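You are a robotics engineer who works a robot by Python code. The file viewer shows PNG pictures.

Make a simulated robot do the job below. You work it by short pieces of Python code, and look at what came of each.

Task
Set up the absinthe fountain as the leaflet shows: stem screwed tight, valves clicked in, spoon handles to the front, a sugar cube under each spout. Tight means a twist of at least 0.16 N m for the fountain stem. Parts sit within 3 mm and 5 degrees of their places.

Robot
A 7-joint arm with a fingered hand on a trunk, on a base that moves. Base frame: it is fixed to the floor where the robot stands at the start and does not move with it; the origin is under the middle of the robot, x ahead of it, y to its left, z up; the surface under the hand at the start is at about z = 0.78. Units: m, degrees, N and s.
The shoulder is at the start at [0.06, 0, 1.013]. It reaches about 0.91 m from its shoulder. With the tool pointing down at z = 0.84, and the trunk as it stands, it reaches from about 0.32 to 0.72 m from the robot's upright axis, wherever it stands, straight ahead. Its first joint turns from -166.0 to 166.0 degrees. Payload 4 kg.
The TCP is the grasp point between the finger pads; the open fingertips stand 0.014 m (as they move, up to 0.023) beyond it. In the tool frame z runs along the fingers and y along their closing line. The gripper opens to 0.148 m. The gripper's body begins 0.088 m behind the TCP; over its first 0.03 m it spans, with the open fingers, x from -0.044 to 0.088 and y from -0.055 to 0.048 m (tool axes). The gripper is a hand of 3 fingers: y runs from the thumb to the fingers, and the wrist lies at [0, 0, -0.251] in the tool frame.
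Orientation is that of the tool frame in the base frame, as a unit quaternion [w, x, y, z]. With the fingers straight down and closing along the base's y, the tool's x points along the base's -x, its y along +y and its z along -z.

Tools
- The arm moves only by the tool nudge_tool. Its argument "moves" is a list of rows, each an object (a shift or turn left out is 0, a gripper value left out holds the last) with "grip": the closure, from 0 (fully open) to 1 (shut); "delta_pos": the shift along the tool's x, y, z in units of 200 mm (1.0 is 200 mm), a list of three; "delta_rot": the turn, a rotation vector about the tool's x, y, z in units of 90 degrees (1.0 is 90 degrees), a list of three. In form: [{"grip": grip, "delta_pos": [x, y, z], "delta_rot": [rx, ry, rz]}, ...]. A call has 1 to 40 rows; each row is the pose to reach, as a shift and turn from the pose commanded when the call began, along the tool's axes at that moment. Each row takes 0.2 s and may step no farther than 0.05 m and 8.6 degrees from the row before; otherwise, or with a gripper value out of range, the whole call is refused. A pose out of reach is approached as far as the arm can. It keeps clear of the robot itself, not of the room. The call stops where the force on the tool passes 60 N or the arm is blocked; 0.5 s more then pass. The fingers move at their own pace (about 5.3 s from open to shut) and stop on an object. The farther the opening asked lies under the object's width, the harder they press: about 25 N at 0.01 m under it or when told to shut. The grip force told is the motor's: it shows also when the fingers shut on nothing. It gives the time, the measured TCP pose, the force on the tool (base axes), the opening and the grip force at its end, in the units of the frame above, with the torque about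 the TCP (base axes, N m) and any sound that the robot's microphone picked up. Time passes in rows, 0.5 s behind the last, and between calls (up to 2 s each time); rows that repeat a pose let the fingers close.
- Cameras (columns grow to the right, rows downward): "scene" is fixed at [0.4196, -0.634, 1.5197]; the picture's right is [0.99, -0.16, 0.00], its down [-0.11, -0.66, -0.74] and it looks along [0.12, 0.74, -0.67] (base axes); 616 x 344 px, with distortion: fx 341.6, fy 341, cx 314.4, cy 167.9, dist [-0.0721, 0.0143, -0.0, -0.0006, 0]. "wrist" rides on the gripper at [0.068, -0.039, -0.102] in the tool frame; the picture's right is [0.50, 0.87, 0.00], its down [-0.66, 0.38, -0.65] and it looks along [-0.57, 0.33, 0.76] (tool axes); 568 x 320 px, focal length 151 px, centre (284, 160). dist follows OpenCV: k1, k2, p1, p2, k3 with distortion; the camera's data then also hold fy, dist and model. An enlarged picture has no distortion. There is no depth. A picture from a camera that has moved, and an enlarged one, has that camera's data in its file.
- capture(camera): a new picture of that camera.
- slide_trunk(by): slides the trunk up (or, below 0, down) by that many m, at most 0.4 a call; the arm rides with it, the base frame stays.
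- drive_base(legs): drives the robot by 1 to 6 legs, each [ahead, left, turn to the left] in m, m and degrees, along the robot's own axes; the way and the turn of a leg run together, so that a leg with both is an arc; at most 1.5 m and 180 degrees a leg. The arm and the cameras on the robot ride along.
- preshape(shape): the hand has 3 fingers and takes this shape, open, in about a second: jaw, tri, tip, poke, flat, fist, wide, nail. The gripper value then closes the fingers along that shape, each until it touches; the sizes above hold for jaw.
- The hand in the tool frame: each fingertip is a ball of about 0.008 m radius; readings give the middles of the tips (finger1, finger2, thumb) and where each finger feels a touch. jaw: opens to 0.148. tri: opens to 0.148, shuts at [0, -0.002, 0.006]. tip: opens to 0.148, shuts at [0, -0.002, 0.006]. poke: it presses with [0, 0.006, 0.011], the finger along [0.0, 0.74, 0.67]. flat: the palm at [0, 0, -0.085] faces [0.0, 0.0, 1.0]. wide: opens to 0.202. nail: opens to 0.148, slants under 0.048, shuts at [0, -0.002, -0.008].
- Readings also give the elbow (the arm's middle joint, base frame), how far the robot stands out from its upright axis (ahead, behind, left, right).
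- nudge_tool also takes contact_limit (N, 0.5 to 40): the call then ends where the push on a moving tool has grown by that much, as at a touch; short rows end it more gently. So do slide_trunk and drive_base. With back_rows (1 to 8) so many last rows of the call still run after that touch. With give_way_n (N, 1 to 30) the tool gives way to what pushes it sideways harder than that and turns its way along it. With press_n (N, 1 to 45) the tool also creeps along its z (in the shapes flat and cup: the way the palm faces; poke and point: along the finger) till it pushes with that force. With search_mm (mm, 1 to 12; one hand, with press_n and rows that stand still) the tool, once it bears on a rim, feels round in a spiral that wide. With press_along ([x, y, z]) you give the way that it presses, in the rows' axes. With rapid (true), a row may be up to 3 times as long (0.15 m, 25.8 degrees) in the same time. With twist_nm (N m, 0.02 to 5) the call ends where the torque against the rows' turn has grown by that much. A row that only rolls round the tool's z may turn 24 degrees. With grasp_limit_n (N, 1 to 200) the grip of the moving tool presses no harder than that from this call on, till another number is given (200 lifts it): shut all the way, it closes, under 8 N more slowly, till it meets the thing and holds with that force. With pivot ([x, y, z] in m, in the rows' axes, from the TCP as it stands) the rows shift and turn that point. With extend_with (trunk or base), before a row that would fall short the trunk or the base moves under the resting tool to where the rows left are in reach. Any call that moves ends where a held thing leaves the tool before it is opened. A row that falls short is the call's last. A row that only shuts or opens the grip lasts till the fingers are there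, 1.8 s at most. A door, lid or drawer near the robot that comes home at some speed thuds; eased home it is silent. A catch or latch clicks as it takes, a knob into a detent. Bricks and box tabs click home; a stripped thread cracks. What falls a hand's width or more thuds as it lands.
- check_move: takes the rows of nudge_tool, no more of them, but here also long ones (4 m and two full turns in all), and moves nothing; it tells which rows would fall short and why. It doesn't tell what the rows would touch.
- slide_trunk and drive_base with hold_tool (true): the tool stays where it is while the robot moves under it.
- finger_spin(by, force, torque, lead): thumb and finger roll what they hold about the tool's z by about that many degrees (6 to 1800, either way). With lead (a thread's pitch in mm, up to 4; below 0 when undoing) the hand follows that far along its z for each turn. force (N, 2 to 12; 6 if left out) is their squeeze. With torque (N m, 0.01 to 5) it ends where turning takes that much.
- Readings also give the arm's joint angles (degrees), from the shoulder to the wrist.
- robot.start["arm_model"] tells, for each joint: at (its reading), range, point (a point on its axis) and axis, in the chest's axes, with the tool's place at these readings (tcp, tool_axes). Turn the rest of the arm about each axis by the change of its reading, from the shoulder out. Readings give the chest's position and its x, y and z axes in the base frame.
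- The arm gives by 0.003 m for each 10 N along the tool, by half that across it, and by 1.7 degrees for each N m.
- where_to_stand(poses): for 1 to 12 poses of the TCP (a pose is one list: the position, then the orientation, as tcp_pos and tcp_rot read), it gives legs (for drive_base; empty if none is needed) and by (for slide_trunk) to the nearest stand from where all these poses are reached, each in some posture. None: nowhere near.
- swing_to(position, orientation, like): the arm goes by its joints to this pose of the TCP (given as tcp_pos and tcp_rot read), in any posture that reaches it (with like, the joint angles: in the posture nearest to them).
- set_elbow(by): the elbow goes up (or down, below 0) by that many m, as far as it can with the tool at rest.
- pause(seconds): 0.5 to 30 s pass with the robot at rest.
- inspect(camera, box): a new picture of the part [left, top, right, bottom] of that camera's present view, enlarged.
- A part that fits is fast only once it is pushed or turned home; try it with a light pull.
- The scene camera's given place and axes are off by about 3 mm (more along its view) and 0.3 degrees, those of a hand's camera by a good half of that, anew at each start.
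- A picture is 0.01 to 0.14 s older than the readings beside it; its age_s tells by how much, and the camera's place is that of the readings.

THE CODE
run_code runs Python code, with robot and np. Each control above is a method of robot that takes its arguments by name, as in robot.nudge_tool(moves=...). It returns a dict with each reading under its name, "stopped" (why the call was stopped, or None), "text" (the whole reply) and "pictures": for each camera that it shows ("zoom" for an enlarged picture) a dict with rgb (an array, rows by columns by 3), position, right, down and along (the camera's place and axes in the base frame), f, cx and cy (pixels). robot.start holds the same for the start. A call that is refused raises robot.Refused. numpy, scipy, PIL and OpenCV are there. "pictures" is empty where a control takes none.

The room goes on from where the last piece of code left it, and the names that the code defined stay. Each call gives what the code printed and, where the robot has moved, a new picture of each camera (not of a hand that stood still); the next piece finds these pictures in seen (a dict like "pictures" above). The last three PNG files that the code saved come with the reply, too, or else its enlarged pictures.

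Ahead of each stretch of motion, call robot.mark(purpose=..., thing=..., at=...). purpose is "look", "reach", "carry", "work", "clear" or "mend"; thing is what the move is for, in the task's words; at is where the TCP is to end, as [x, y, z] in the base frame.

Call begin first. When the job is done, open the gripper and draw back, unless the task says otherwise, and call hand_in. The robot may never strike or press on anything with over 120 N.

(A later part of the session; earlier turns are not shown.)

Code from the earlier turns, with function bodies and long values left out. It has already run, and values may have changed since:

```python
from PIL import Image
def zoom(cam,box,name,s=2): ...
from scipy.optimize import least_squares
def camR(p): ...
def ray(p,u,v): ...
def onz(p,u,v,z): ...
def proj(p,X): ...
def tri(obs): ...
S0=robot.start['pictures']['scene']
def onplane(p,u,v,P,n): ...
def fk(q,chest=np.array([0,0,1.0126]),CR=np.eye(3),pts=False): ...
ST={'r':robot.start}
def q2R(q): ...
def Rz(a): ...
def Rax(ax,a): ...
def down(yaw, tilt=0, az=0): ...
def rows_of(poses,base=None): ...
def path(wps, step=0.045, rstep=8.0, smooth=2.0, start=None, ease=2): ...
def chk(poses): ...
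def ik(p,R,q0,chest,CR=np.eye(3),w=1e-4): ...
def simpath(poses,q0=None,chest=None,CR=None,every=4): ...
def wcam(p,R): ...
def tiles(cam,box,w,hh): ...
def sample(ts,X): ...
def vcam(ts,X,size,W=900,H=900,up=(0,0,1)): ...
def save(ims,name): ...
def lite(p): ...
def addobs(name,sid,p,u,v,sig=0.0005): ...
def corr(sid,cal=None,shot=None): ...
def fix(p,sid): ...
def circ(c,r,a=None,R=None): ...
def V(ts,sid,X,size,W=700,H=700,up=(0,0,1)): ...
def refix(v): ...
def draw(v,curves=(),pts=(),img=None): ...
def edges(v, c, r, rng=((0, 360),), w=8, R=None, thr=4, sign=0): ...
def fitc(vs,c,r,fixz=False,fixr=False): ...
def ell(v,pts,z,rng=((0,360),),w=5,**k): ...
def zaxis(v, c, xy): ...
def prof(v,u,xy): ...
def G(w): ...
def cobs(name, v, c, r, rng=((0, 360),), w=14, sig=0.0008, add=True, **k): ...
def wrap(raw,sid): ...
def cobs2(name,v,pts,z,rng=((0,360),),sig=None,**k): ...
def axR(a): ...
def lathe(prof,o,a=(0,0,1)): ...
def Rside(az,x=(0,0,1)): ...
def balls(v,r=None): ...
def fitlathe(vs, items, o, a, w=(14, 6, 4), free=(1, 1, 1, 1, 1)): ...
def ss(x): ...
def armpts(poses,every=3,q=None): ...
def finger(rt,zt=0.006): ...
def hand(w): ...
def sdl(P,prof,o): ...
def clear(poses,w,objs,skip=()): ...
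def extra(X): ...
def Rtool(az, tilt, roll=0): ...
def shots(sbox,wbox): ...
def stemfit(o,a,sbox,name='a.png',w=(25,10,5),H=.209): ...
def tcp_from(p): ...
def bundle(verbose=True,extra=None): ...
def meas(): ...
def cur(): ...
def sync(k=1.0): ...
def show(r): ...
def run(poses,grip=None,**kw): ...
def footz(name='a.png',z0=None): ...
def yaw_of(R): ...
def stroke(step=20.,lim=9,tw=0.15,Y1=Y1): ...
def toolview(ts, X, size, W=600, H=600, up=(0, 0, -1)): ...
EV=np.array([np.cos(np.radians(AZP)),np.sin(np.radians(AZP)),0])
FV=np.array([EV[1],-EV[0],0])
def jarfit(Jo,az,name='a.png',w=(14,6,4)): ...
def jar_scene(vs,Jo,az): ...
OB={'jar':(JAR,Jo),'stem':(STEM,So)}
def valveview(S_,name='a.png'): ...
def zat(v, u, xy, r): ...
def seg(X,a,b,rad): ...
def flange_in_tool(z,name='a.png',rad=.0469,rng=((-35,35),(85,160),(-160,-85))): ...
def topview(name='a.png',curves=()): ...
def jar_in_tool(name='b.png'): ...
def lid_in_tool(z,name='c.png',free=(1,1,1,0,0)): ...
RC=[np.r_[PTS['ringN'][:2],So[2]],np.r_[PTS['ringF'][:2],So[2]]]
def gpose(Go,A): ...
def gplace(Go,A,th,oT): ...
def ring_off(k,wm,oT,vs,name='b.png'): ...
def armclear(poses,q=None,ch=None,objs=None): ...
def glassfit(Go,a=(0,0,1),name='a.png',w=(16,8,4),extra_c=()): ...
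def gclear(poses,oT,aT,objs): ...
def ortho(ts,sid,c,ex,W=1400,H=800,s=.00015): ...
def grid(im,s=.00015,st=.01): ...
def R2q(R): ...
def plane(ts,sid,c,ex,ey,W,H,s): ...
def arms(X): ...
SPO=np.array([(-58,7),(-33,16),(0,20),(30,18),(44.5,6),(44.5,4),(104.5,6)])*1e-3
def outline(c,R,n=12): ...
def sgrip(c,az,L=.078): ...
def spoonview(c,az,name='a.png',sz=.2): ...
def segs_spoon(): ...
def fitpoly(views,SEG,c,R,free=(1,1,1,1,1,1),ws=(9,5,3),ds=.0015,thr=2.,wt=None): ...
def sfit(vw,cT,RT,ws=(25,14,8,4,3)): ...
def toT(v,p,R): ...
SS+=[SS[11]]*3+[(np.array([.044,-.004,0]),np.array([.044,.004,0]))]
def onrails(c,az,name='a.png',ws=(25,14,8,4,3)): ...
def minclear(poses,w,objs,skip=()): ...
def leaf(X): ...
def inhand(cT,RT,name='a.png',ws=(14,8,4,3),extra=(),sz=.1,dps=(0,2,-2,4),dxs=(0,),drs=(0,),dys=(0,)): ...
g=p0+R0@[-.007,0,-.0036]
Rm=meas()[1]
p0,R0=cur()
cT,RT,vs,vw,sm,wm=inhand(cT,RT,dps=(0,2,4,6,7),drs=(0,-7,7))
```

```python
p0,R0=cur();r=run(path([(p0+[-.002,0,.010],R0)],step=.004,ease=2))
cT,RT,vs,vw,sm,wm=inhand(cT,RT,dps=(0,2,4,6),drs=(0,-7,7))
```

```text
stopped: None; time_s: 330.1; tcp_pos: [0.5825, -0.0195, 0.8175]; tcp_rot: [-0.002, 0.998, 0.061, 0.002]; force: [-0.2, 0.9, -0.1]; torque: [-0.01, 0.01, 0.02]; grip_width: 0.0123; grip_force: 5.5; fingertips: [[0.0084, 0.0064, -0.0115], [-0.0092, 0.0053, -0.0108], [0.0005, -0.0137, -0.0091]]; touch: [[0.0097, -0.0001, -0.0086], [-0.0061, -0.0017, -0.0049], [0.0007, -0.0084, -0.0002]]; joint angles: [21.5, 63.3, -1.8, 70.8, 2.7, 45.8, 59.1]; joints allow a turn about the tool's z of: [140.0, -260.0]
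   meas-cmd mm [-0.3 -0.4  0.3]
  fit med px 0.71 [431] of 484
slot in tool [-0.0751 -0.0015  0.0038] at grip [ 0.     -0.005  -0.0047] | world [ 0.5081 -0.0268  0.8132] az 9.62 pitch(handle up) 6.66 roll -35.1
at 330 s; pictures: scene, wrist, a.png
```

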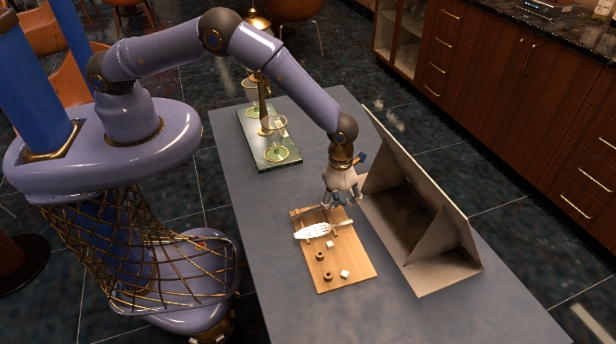

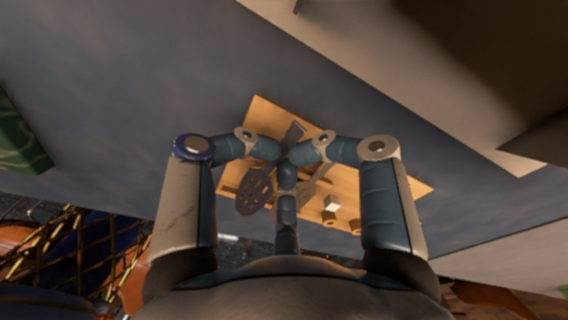

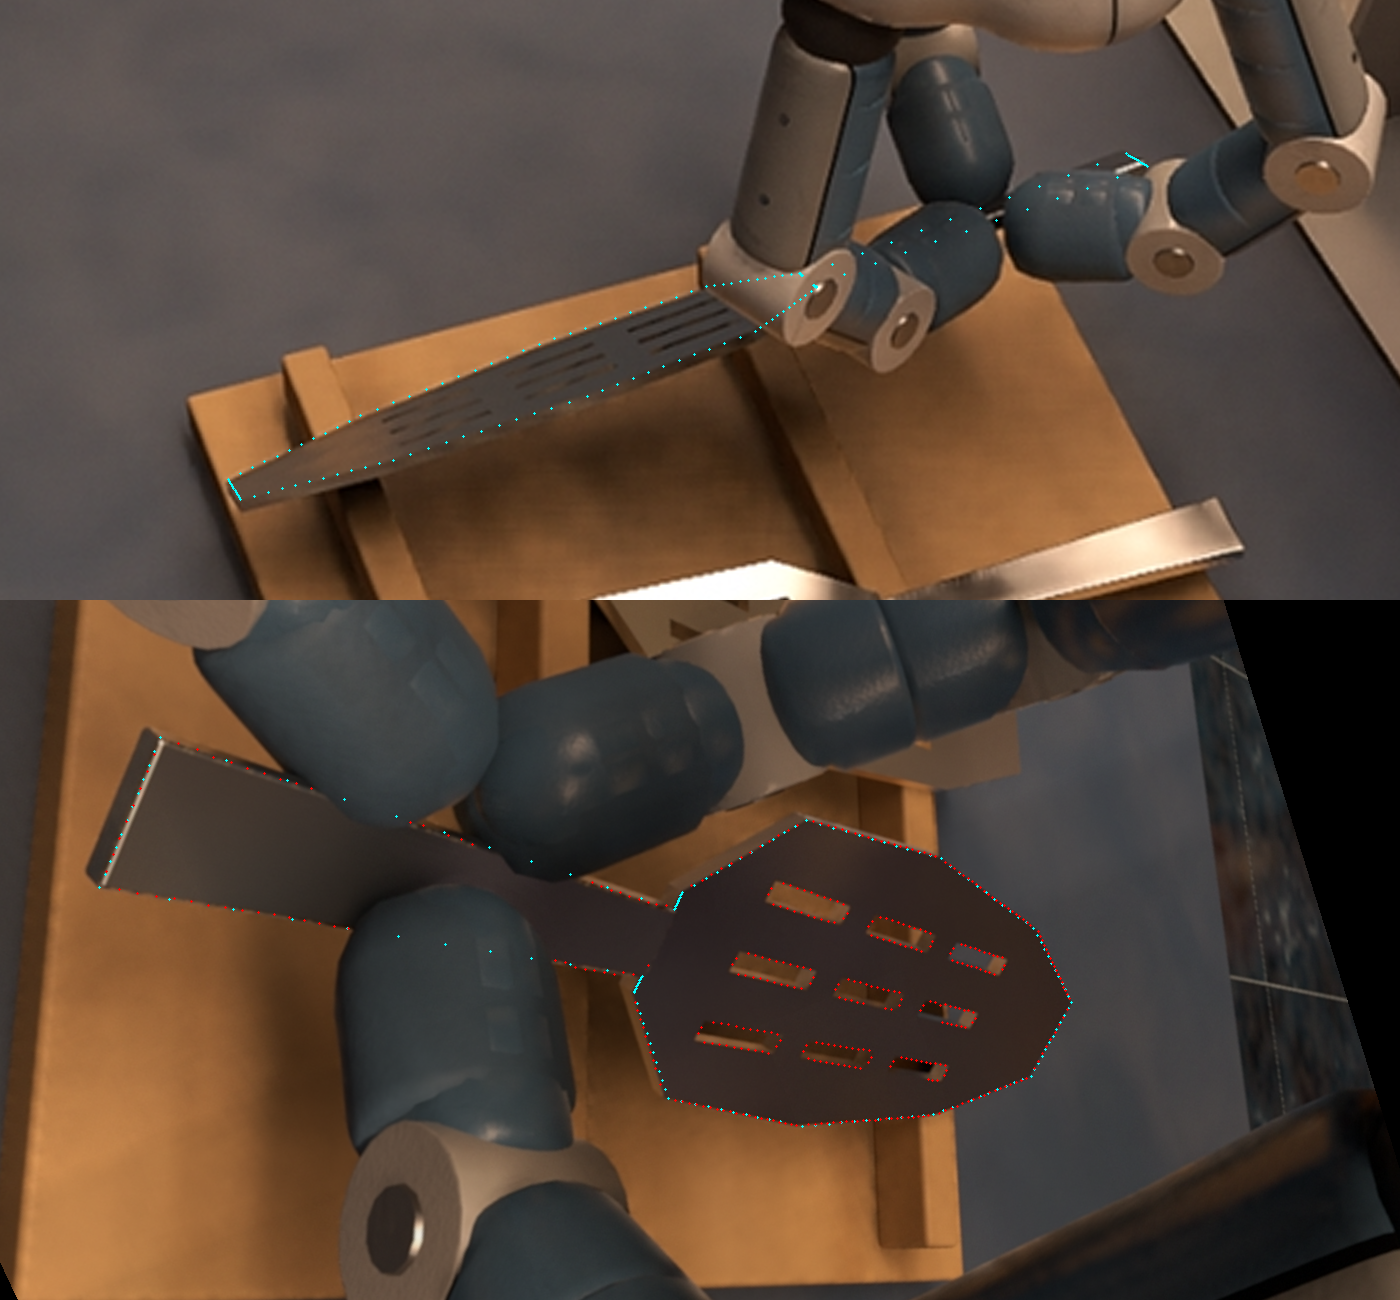

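```python
r=show(robot.pause(seconds=3))
cT,RT,vs,vw,sm,wm=inhand(cT,RT,dps=(0,),drs=(0,-5,5))
```

```text
stopped: None; time_s: 333.1; tcp_pos: [0.5827, -0.0195, 0.8175]; tcp_rot: [-0.002, 0.998, 0.061, 0.002]; force: [0.2, -0.6, -0.4]; mean force: [-0.08, 0.05, -0.5]; torque: [0.01, -0.02, 0.0]; grip_width: 0.0123; grip_force: 5.9; fingertips: [[0.0084, 0.0064, -0.0115], [-0.0092, 0.0053, -0.0108], [0.0005, -0.0137, -0.0091]]; touch: [[0.009, -0.0002, -0.0078], [-0.0065, -0.0008, -0.0046], [0.0011, -0.0085, -0.0004]]; joint angles: [21.5, 63.3, -1.8, 70.8, 2.7, 45.8, 59.1]
  fit med px 0.72 [433] of 484
slot in tool [-0.0751 -0.0014  0.004 ] at grip [ 0.     -0.005  -0.0046] | world [ 0.5081 -0.0269  0.8129] az 9.73 pitch(handle up) 6.84 roll -35.22
at 333 s; pictures: scene, wrist, a.png
```

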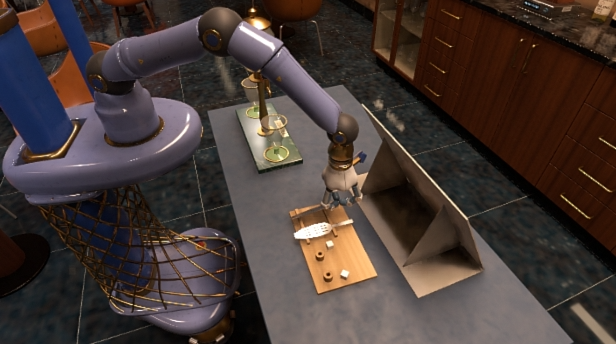

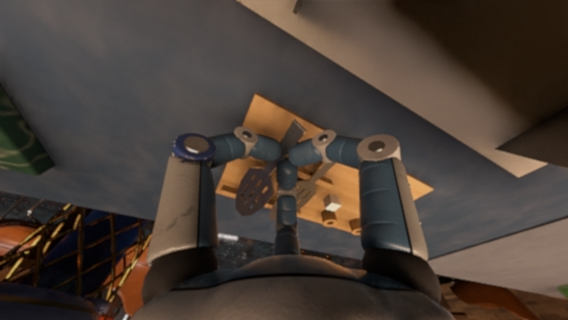

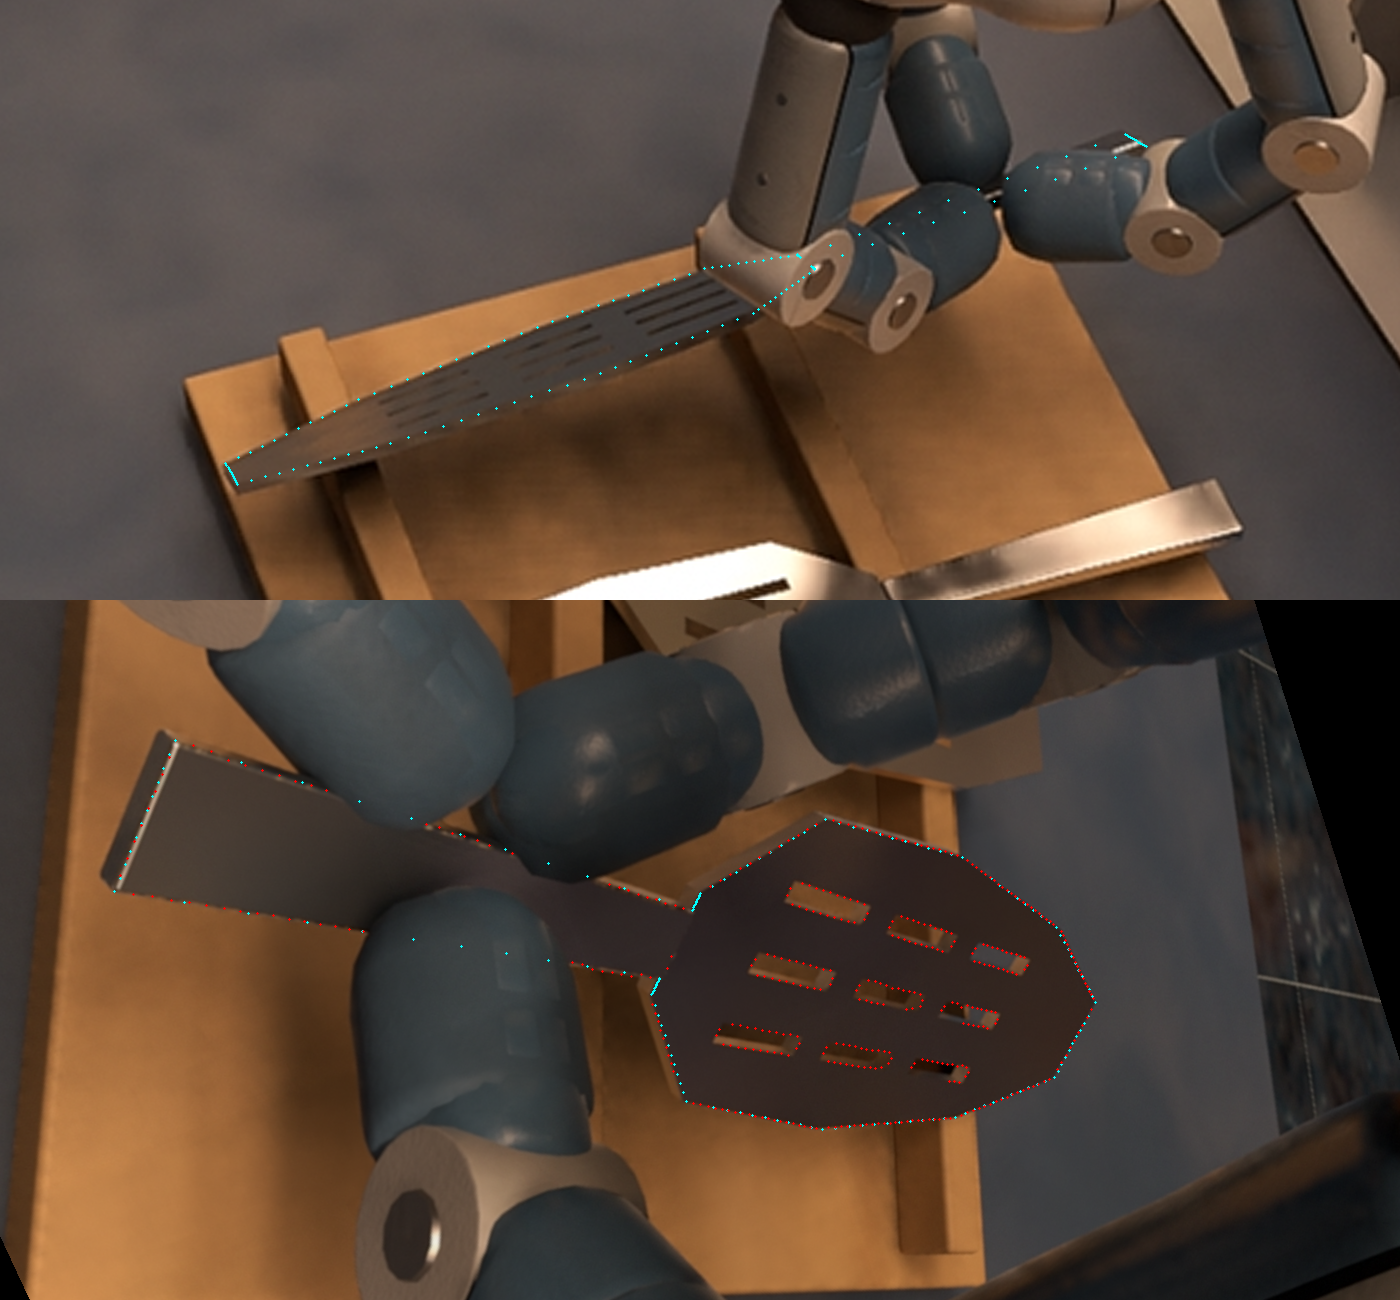

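```python
p0,R0=cur();r=run(path([(p0+[-.003,0,.012],R0)],step=.004,ease=2))
cT,RT,vs,vw,sm,wm=inhand(cT,RT,dps=(0,2,4,6),drs=(0,-7,7))
```

```text
stopped: None; time_s: 334.7; tcp_pos: [0.5791, -0.0196, 0.8291]; tcp_rot: [-0.002, 0.998, 0.061, 0.002]; force: [0.1, -0.2, 0.1]; torque: [0.01, 0.0, -0.04]; grip_width: 0.0122; grip_force: 5.9; fingertips: [[0.0088, 0.0051, -0.0115], [-0.0076, 0.0056, -0.0116], [0.0005, -0.0137, -0.0091]]; touch: [[0.0083, -0.0016, -0.0084], [-0.0064, -0.0012, -0.0037], [-0.0014, -0.0089, -0.0017]]; joint angles: [21.6, 61.7, -1.9, 72.0, 2.7, 46.2, 58.9]; joints allow a turn about the tool's z of: [140.0, -260.0]
   meas-cmd mm [-0.6 -0.4 -0.2]
  fit med px 0.65 [419] of 484
slot in tool [-0.0734  0.0047  0.0112] at grip [ 0.     -0.0051 -0.005 ] | world [ 0.5073 -0.0329  0.8177] az 14.58 pitch(handle up) 12.59 roll -39.01
at 335 s; pictures: scene, wrist, a.png
```

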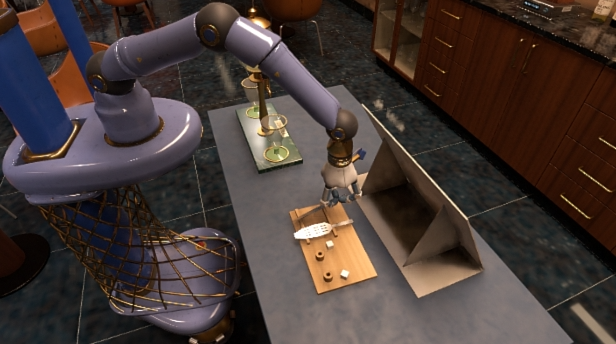

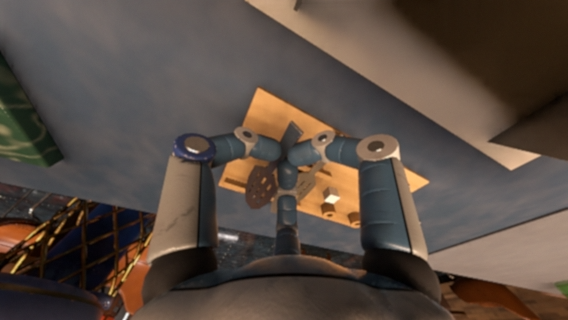

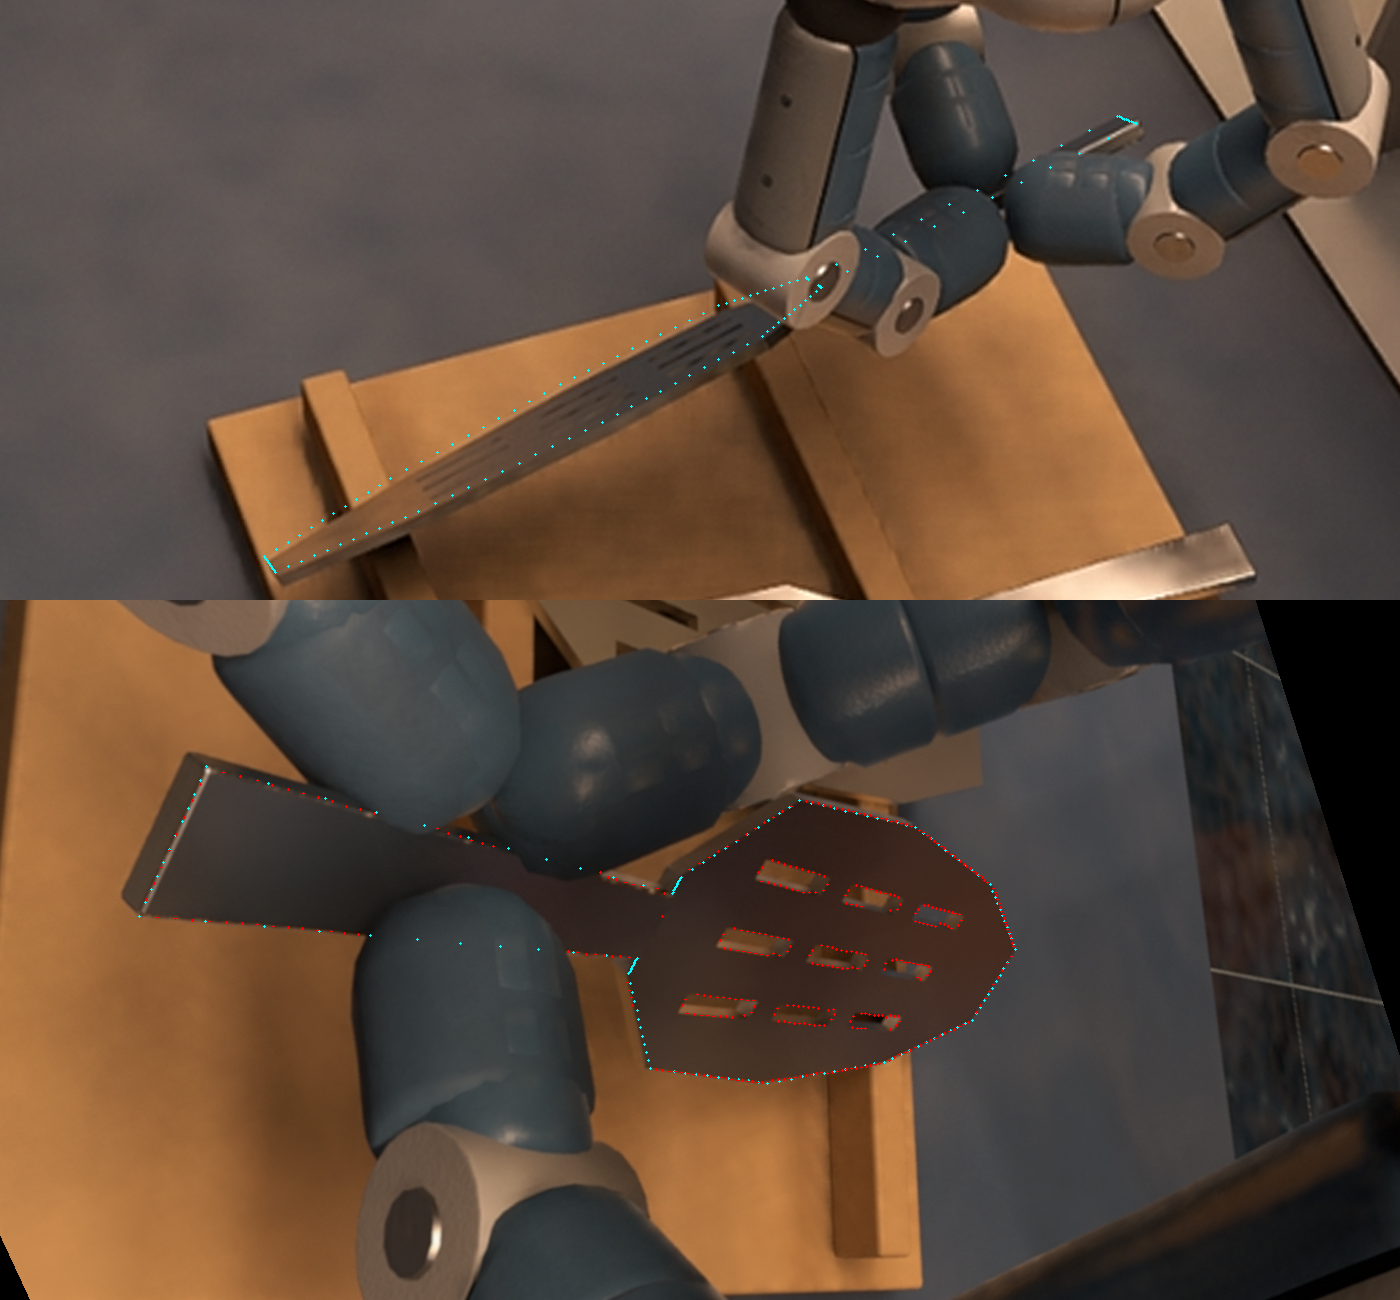

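```python
p0,R0=cur();g=np.array([.571,-.0075,.7995])
ps=path([(np.array([.578,-.017,.806]),R0),(g+[0,0,.002],R0),(g,R0)],step=.005,smooth=2,ease=2);clear(ps,.03,OB)
robot.mark(purpose='mend',thing='spoon',at=g.tolist())
r=run(ps,contact_limit=2)
Rm=meas()[1];R1=Rm.T@Rz(8.5)@Rax([1,0,0],-20)
cT,RT,vs,vw,sm,wm=inhand(np.array([0,-.0048,-.0048])-.075*R1[:,0],R1,dps=(-2,0,2),drs=(-14,0,12),dys=(-3,0,3))
```

```text
clearance leaf (0.0231, 5, 'cam')
stopped: None; time_s: 337.1; tcp_pos: [0.5718, -0.0083, 0.8003]; tcp_rot: [-0.002, 0.998, 0.061, 0.001]; force: [0.7, -0.7, -0.2]; torque: [-0.01, 0.04, 0.0]; grip_width: 0.0122; grip_force: 5.3; fingertips: [[0.0091, 0.0052, -0.0107], [-0.007, 0.0062, -0.012], [0.0003, -0.0134, -0.008]]; touch: [[0.0087, -0.0014, -0.006], [-0.0076, 0.0004, -0.0069], [0.003, -0.0087, -0.0022]]; joint angles: [20.7, 63.5, -2.0, 74.5, 3.0, 42.0, 59.4]; joints allow a turn about the tool's z of: [140.0, -270.0]
   meas-cmd mm [ 0.8 -0.8  0.8]
  fit med px 0.52 [437] of 484
slot in tool [-0.0744 -0.0007 -0.0093] at grip [ 0.     -0.0049 -0.0049] | world [ 0.4972 -0.0161  0.8089] az 10.23 pitch(handle up) -3.29 roll -35.41
at 337 s; pictures: scene, wrist, a.png
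```

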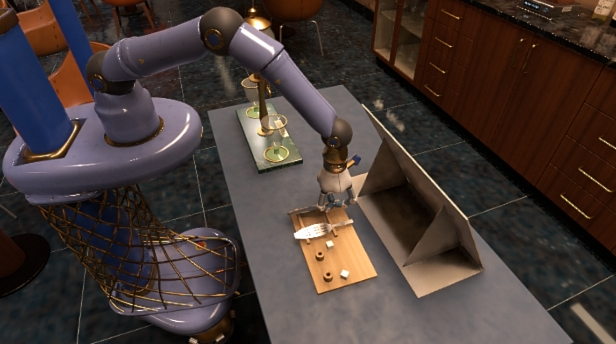

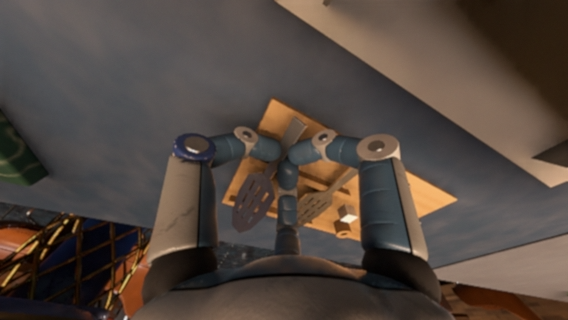

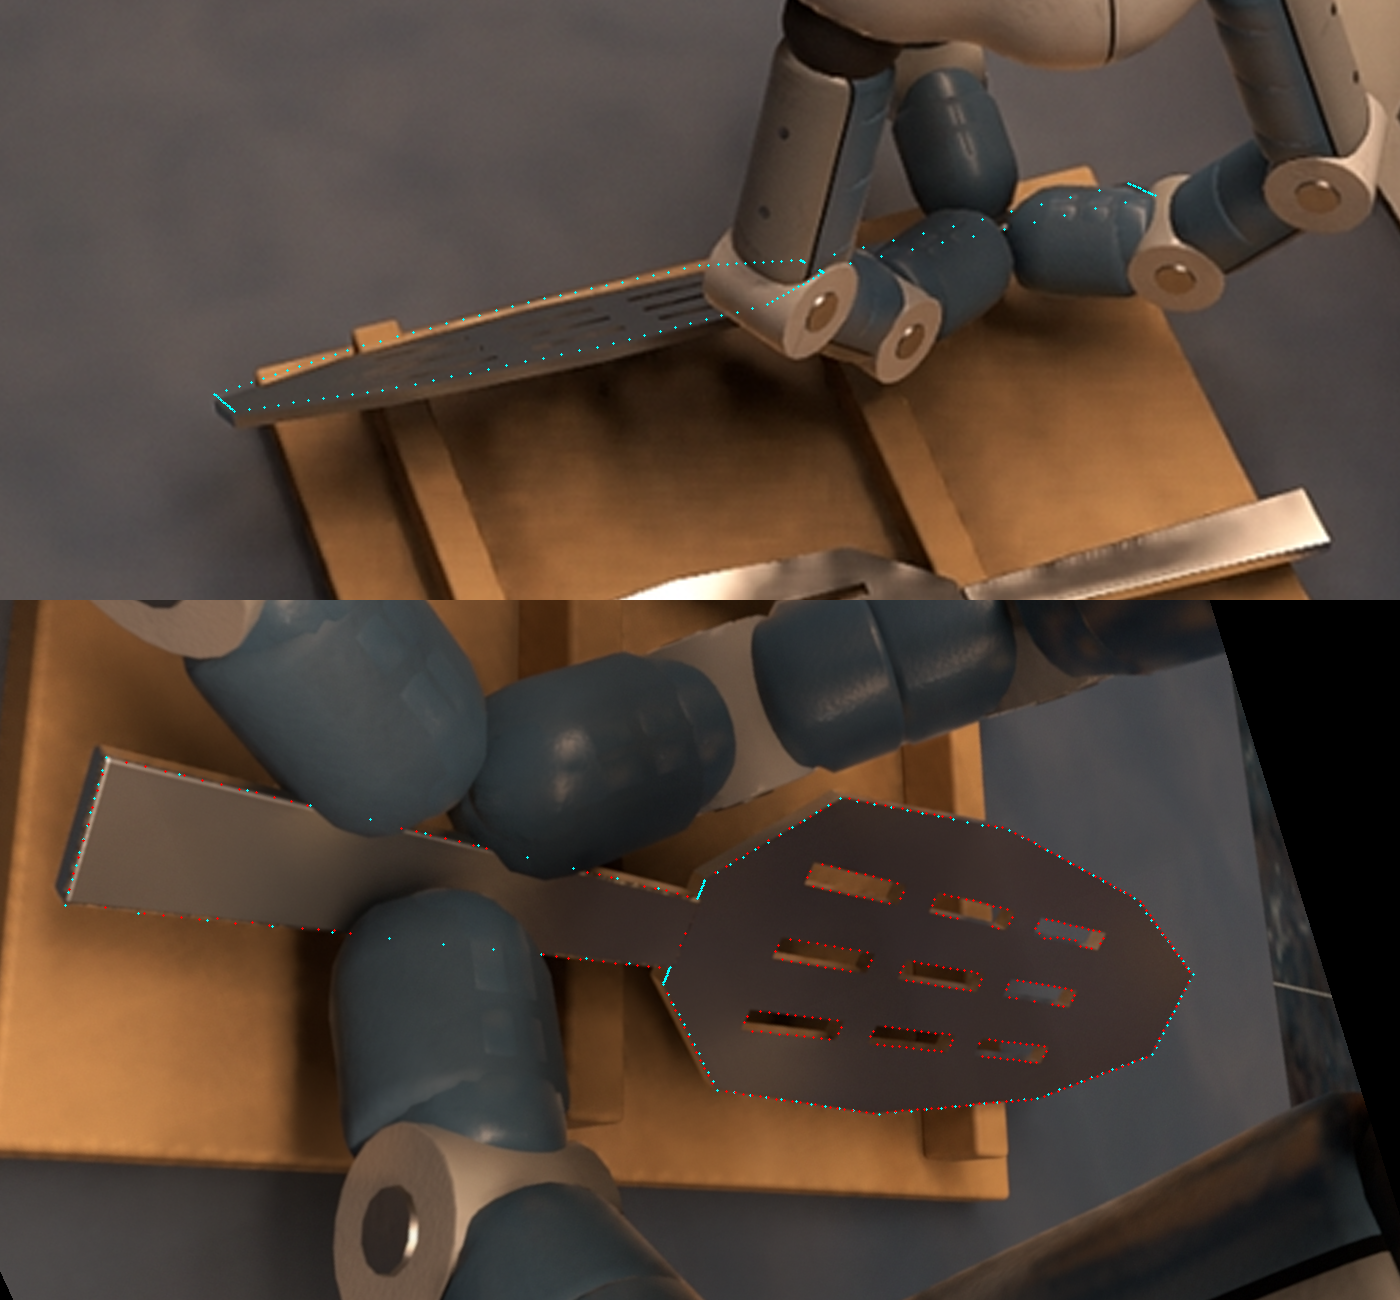

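```python
POLY=np.r_[SPO,SPO[::-1]*[1,-1],SPO[:1]]
def sd2(P):
    P=np.atleast_2d(P);d=np.full(len(P),9.)
    for a,b in zip(POLY[:-1],POLY[1:]):
        e=b-a;t=np.clip((P-a)@e/(e@e),0,1);d=np.minimum(d,np.linalg.norm(P-a-t[:,None]*e,axis=1))
    return d
def tips(x): return np.array([x[:2]+x[3]*np.array([np.cos(x[2]-np.radians(a)),np.sin(x[2]-np.radians(a))]) for a in(30,150,270)])
sol=least_squares(lambda x:np.r_[sd2(tips(x))-.0057,tips(x)[2,0]-.0268],[.036,-.004,.28,.029],x_scale=[1e-3,1e-3,.03,1e-3]).x;print(sol,np.degrees(sol[2]),tips(sol))
def wgrip(c,az,pitch=2.5,top=-.0066):
    Rs=Rz(az);R=Rax(Rs[:,1],pitch)@down(180+az+np.degrees(sol[2]));return c+Rs@[sol[0],sol[1],0]-R[:,2]*top,R
p0,R0=cur();p1=p0+.003*EV-[0,0,.0015]
cE=np.array([.4968,-.0165,.801]);g,RW=wgrip(cE,10.);print(RW[:,0])
ps=path([(p1+[0,0,.01],R0),(g+[0,0,.02],RW)],step=.01,rstep=6,smooth=1.5,ease=1,start=(p1,R0));ps[1][2]=G(.047)
clear(ps,.06,OB)
r=run([[p0+.0015*EV-[0,0,.0007],R0],[p1,R0],[p1,R0,G(.022)]]+ps)
cS,azS,cT,RT=onrails(cE,10.,ws=(40,25,14,8,4,3))
```

```text
[ 0.0351 -0.0037  0.2914  0.0288] 16.6932963275834 [[ 0.0632 -0.0103]
 [ 0.0153 -0.0247]
 [ 0.0268  0.0239]]
[ 0.8925  0.4491 -0.0418]
  clearance leaf (0.0305, 0, 'cam')
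stopped: None; time_s: 340.1; tcp_pos: [0.5306, -0.0138, 0.8141]; tcp_rot: [-0.002, 0.972, 0.234, -0.022]; force: [0.4, 0.3, 0.1]; torque: [0.01, -0.03, -0.02]; grip_width: 0.0476; grip_force: 0.0; fingertips: [[0.0265, 0.0158, -0.0083], [-0.0277, 0.0156, -0.0076], [0.0, -0.0316, -0.0082]]; joint angles: [24.1, 58.2, 1.1, 83.2, -3.4, 40.8, 42.4]; joints allow a turn about the tool's z of: [170.0, -250.0]
   meas-cmd mm [-1.1  0.3 -0.3]
  fit med px 0.76 [315] of 484
  fit med px 0.28 [395] of 484
spoon [ 0.495  -0.0167  0.801 ] 12.35 in tool [-0.0307 -0.0138  0.0148] tcp implied - cur [-2.2 -0.9 -0.1]
at 340 s; pictures: scene, wrist, a.png
```

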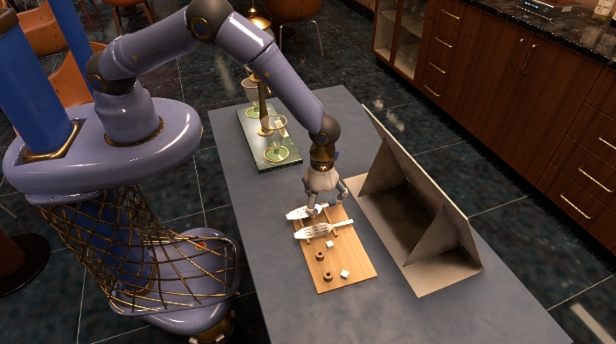

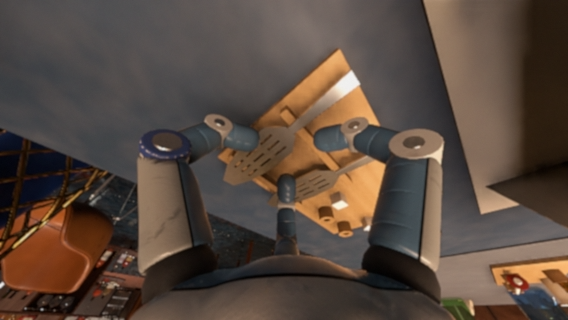

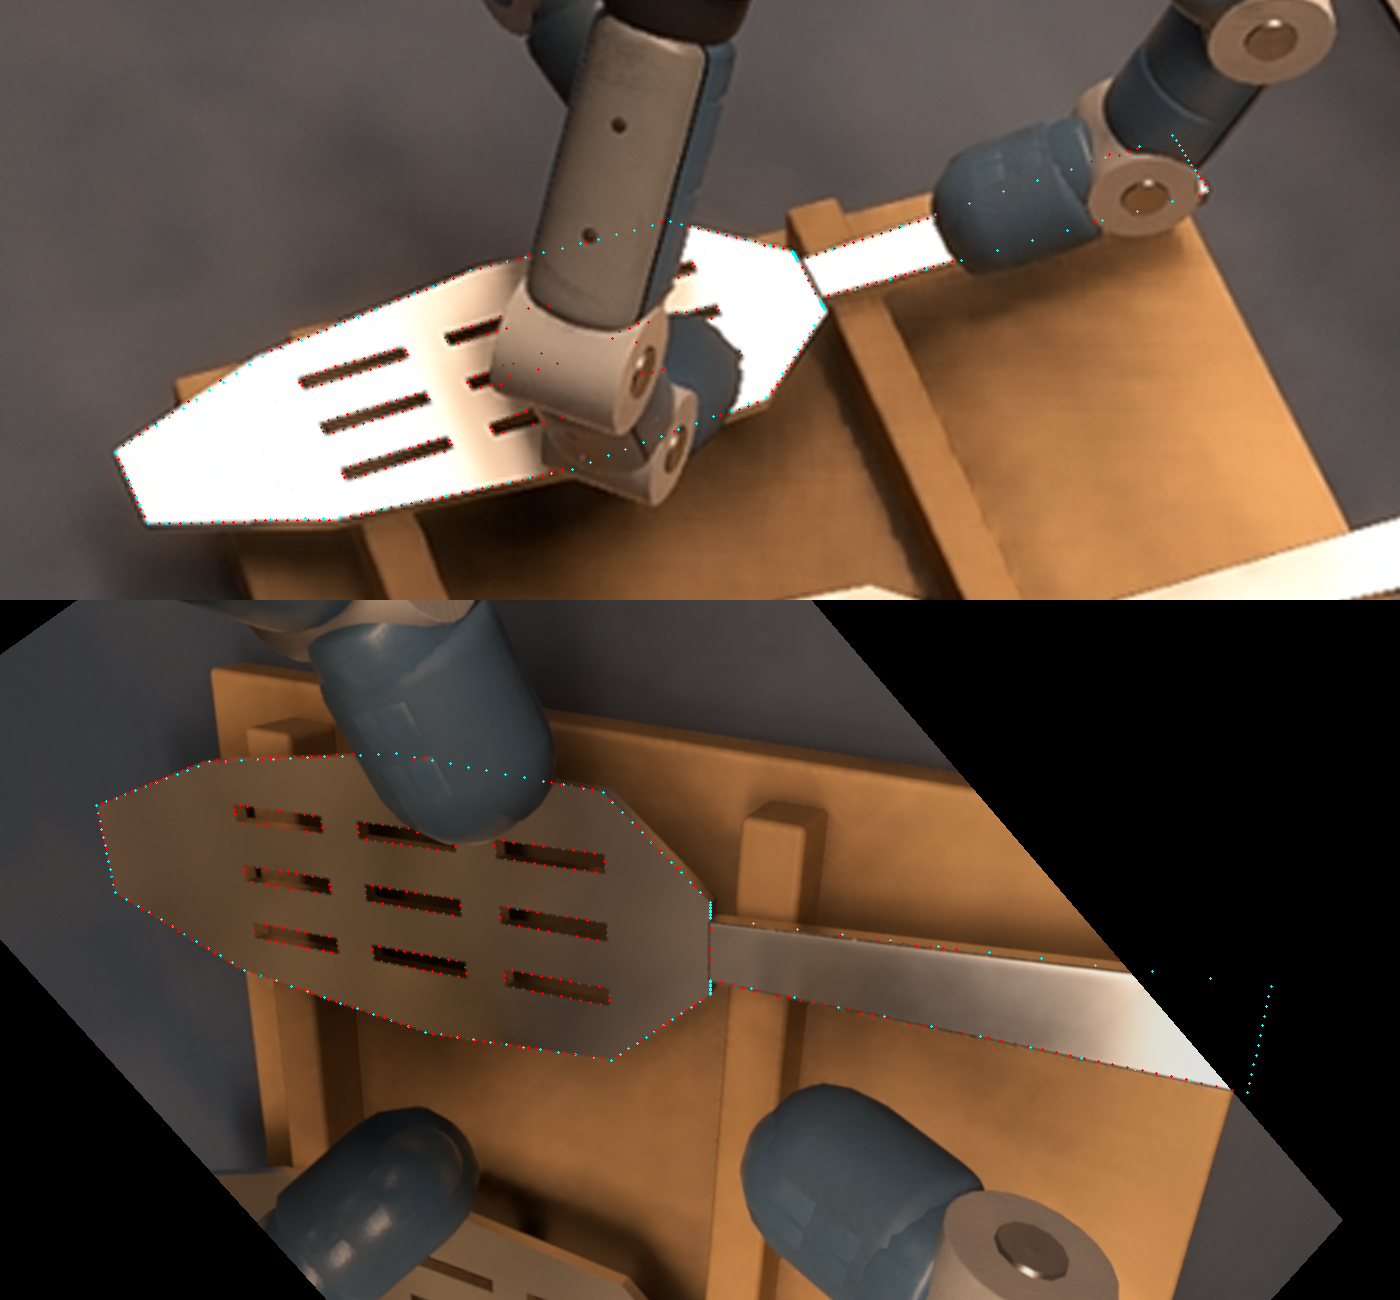

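```python
ST['cmd']=(cS-meas()[1]@cT,cur()[1])
g,RW=wgrip(cS,azS);ey=Rz(azS)[:,1];go=g-.0015*ey;Ro=Rz(-2)@RW
robot.mark(purpose='reach',thing='spoon',at=g.tolist())
r=run(path([(go+[0,0,.012],Ro),(go,Ro)],step=.005,smooth=1,ease=1),grip=G(.052),contact_limit=1.5)
cS,azS,cT,RT=onrails(cS,azS);print('want',Ro.T@(cS-go))
```

```text
stopped: None; time_s: 341.6; tcp_pos: [0.5321, -0.0139, 0.7931]; tcp_rot: [-0.003, 0.973, 0.232, -0.022]; force: [0.3, -0.5, -0.8]; torque: [0.0, -0.02, 0.0]; grip_width: 0.0516; grip_force: 0.1; fingertips: [[0.0284, 0.0169, -0.006], [-0.0286, 0.0171, -0.0067], [0.0001, -0.034, -0.0058]]; joint angles: [23.9, 61.0, 0.9, 81.7, -3.2, 39.6, 42.5]; joints allow a turn about the tool's z of: [170.0, -250.0]
   meas-cmd mm [ 2.   0.4 -1.3]
  fit med px 0.74 [340] of 484
  fit med px 0.4 [426] of 484
spoon [ 0.495  -0.0167  0.801 ] 12.24 in tool [-0.0332 -0.0151 -0.0048] tcp implied - cur [ 0.5 -1.1  0.5]
want [-0.0326 -0.0139 -0.0051]
at 342 s; pictures: scene, wrist, a.png
```

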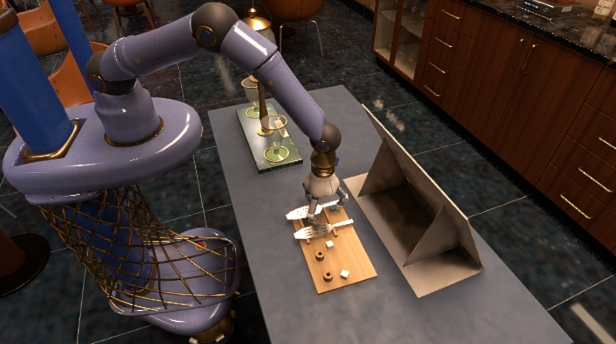

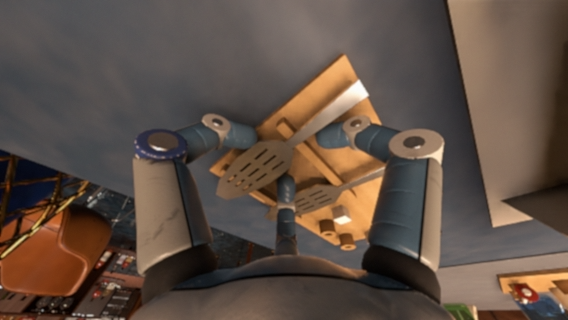

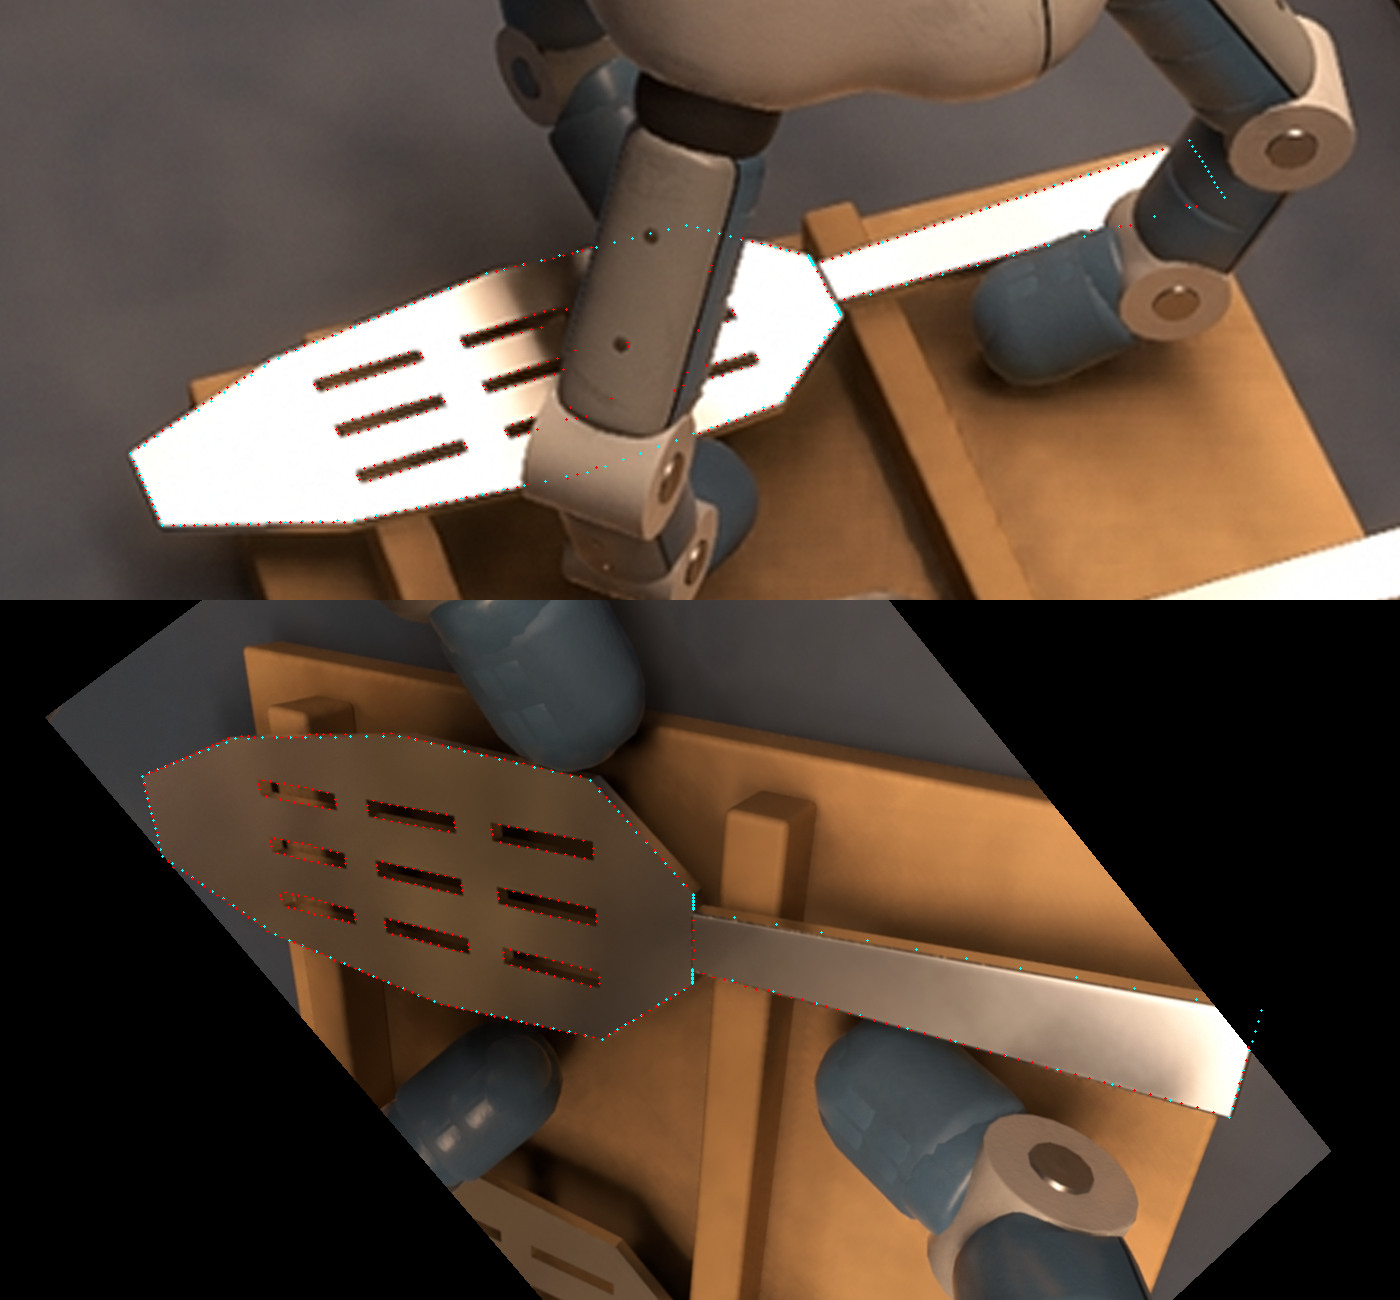

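```python
ST['cmd']=(cS-meas()[1]@cT,cur()[1]);g,RW=wgrip(cS,azS)
r=run([[g,RW,G(.048)],[g,RW,G(.034)]],grasp_limit_n=7.5)
def inhand(cT,RT,name='a.png',ws=(14,8,4,3),extra=(),sz=.1,dps=(0,2,-2,4),dxs=(0,),drs=(0,),dys=(0,)):
    p0,R0=cur();Rm=meas()[1];cw=p0+Rm@(cT+.02*RT[:,0]);u=proj(S0,cw)[0].astype(int)
    sm,wm,sid=shots([u[0]-50,max(0,u[1]-32),u[0]+50,max(0,u[1]-32)+56],[160,65,385,255])
    vs=V(sm,'S',cw,sz,1400,600);vw=toolview(wm,cT+.04*RT[:,0],.085,1400,700,up=RT[:,1])
    best=None;g=cT+RT[:,0]*.025
    import io,contextlib
    with contextlib.redirect_stdout(io.StringIO()):
      for dp in dps:
       for dx in dxs:
        for dr in drs:
         for dy in dys:
          Q=Rax(RT[:,1],-dp)@Rax(RT[:,0],dr)@Rax(RT[:,2],dy);c,R,E=fitpoly([vw],SS,g+Q@(cT-g)+dx*RT[:,0],Q@RT,ws=ws,thr=1.3)
          n=len(E[0])
          if best is None or n>best[2]: best=(c,R,n)
    cT,RT,E=fitpoly([vw],SS,best[0],best[1],ws=(6,4,3),thr=1.5);Rw=Rm@RT
    print('slot in tool',cT,'| world',p0+Rm@cT,'az',np.degrees(np.arctan2(Rw[1,0],Rw[0,0])).round(2),'pitch(handle up)',np.degrees(np.arcsin(Rw[2,0])).round(2),'roll',np.degrees(np.arcsin(Rw[2,1])).round(2))
    for k in('fingertips','touch'):
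        if ST['r'].get(k): print('  ',k,'in spoon frame',[None if t is None else ((np.array(t)-cT+[0,0,.0007])@RT*1000).round(1).tolist() for t in ST['r'][k]])
    Image.fromarray(np.vstack([draw(vs,[outline(p0+Rm@cT,Rm@RT)]+list(extra)),draw(vw,[outline(cT,RT)]+[(e-p0)@Rm for e in extra],E[0])])).save(name);return cT,RT,vs,vw,sm,wm
cT,RT,vs,vw,sm,wm=inhand(RW.T@(cS-g),RW.T@Rz(azS),dps=(0,2,4),drs=(0,-4),dys=(-1,1))
```

```text
stopped: None; time_s: 342.9; tcp_pos: [0.5316, -0.0127, 0.7935]; tcp_rot: [0.0, 0.968, 0.249, -0.024]; force: [2.1, 0.6, 1.2]; torque: [-0.01, -0.01, 0.0]; grip_width: 0.043; grip_force: 5.6; fingertips: [[0.0201, 0.0122, -0.0097], [-0.0214, 0.0136, -0.0099], [0.0, -0.03, -0.0076]]; touch: [[0.014, 0.0115, -0.0045], [-0.0209, 0.009, -0.0052], [-0.0024, -0.0246, -0.0063]]; joint angles: [23.6, 60.7, 1.0, 82.4, -4.0, 39.1, 41.3]; joints allow a turn about the tool's z of: [170.0, -250.0]
   meas-cmd mm [ 1.8  0.3 -0.9]
  fit med px 0.3 [420] of 484
slot in tool [-0.0316 -0.0145 -0.0052] | world [ 0.4958 -0.0154  0.8011] az 13.59 pitch(handle up) -0.46 roll 1.28
   fingertips in spoon frame [[57.0, -12.1, 1.8], [17.4, -24.3, 3.8], [26.5, 23.3, 0.1]]
   touch in spoon frame [[50.8, -13.1, -3.2], [16.5, -19.9, -0.9], [25.5, 17.4, -1.1]]
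at 343 s; pictures: scene, wrist, a.png
```

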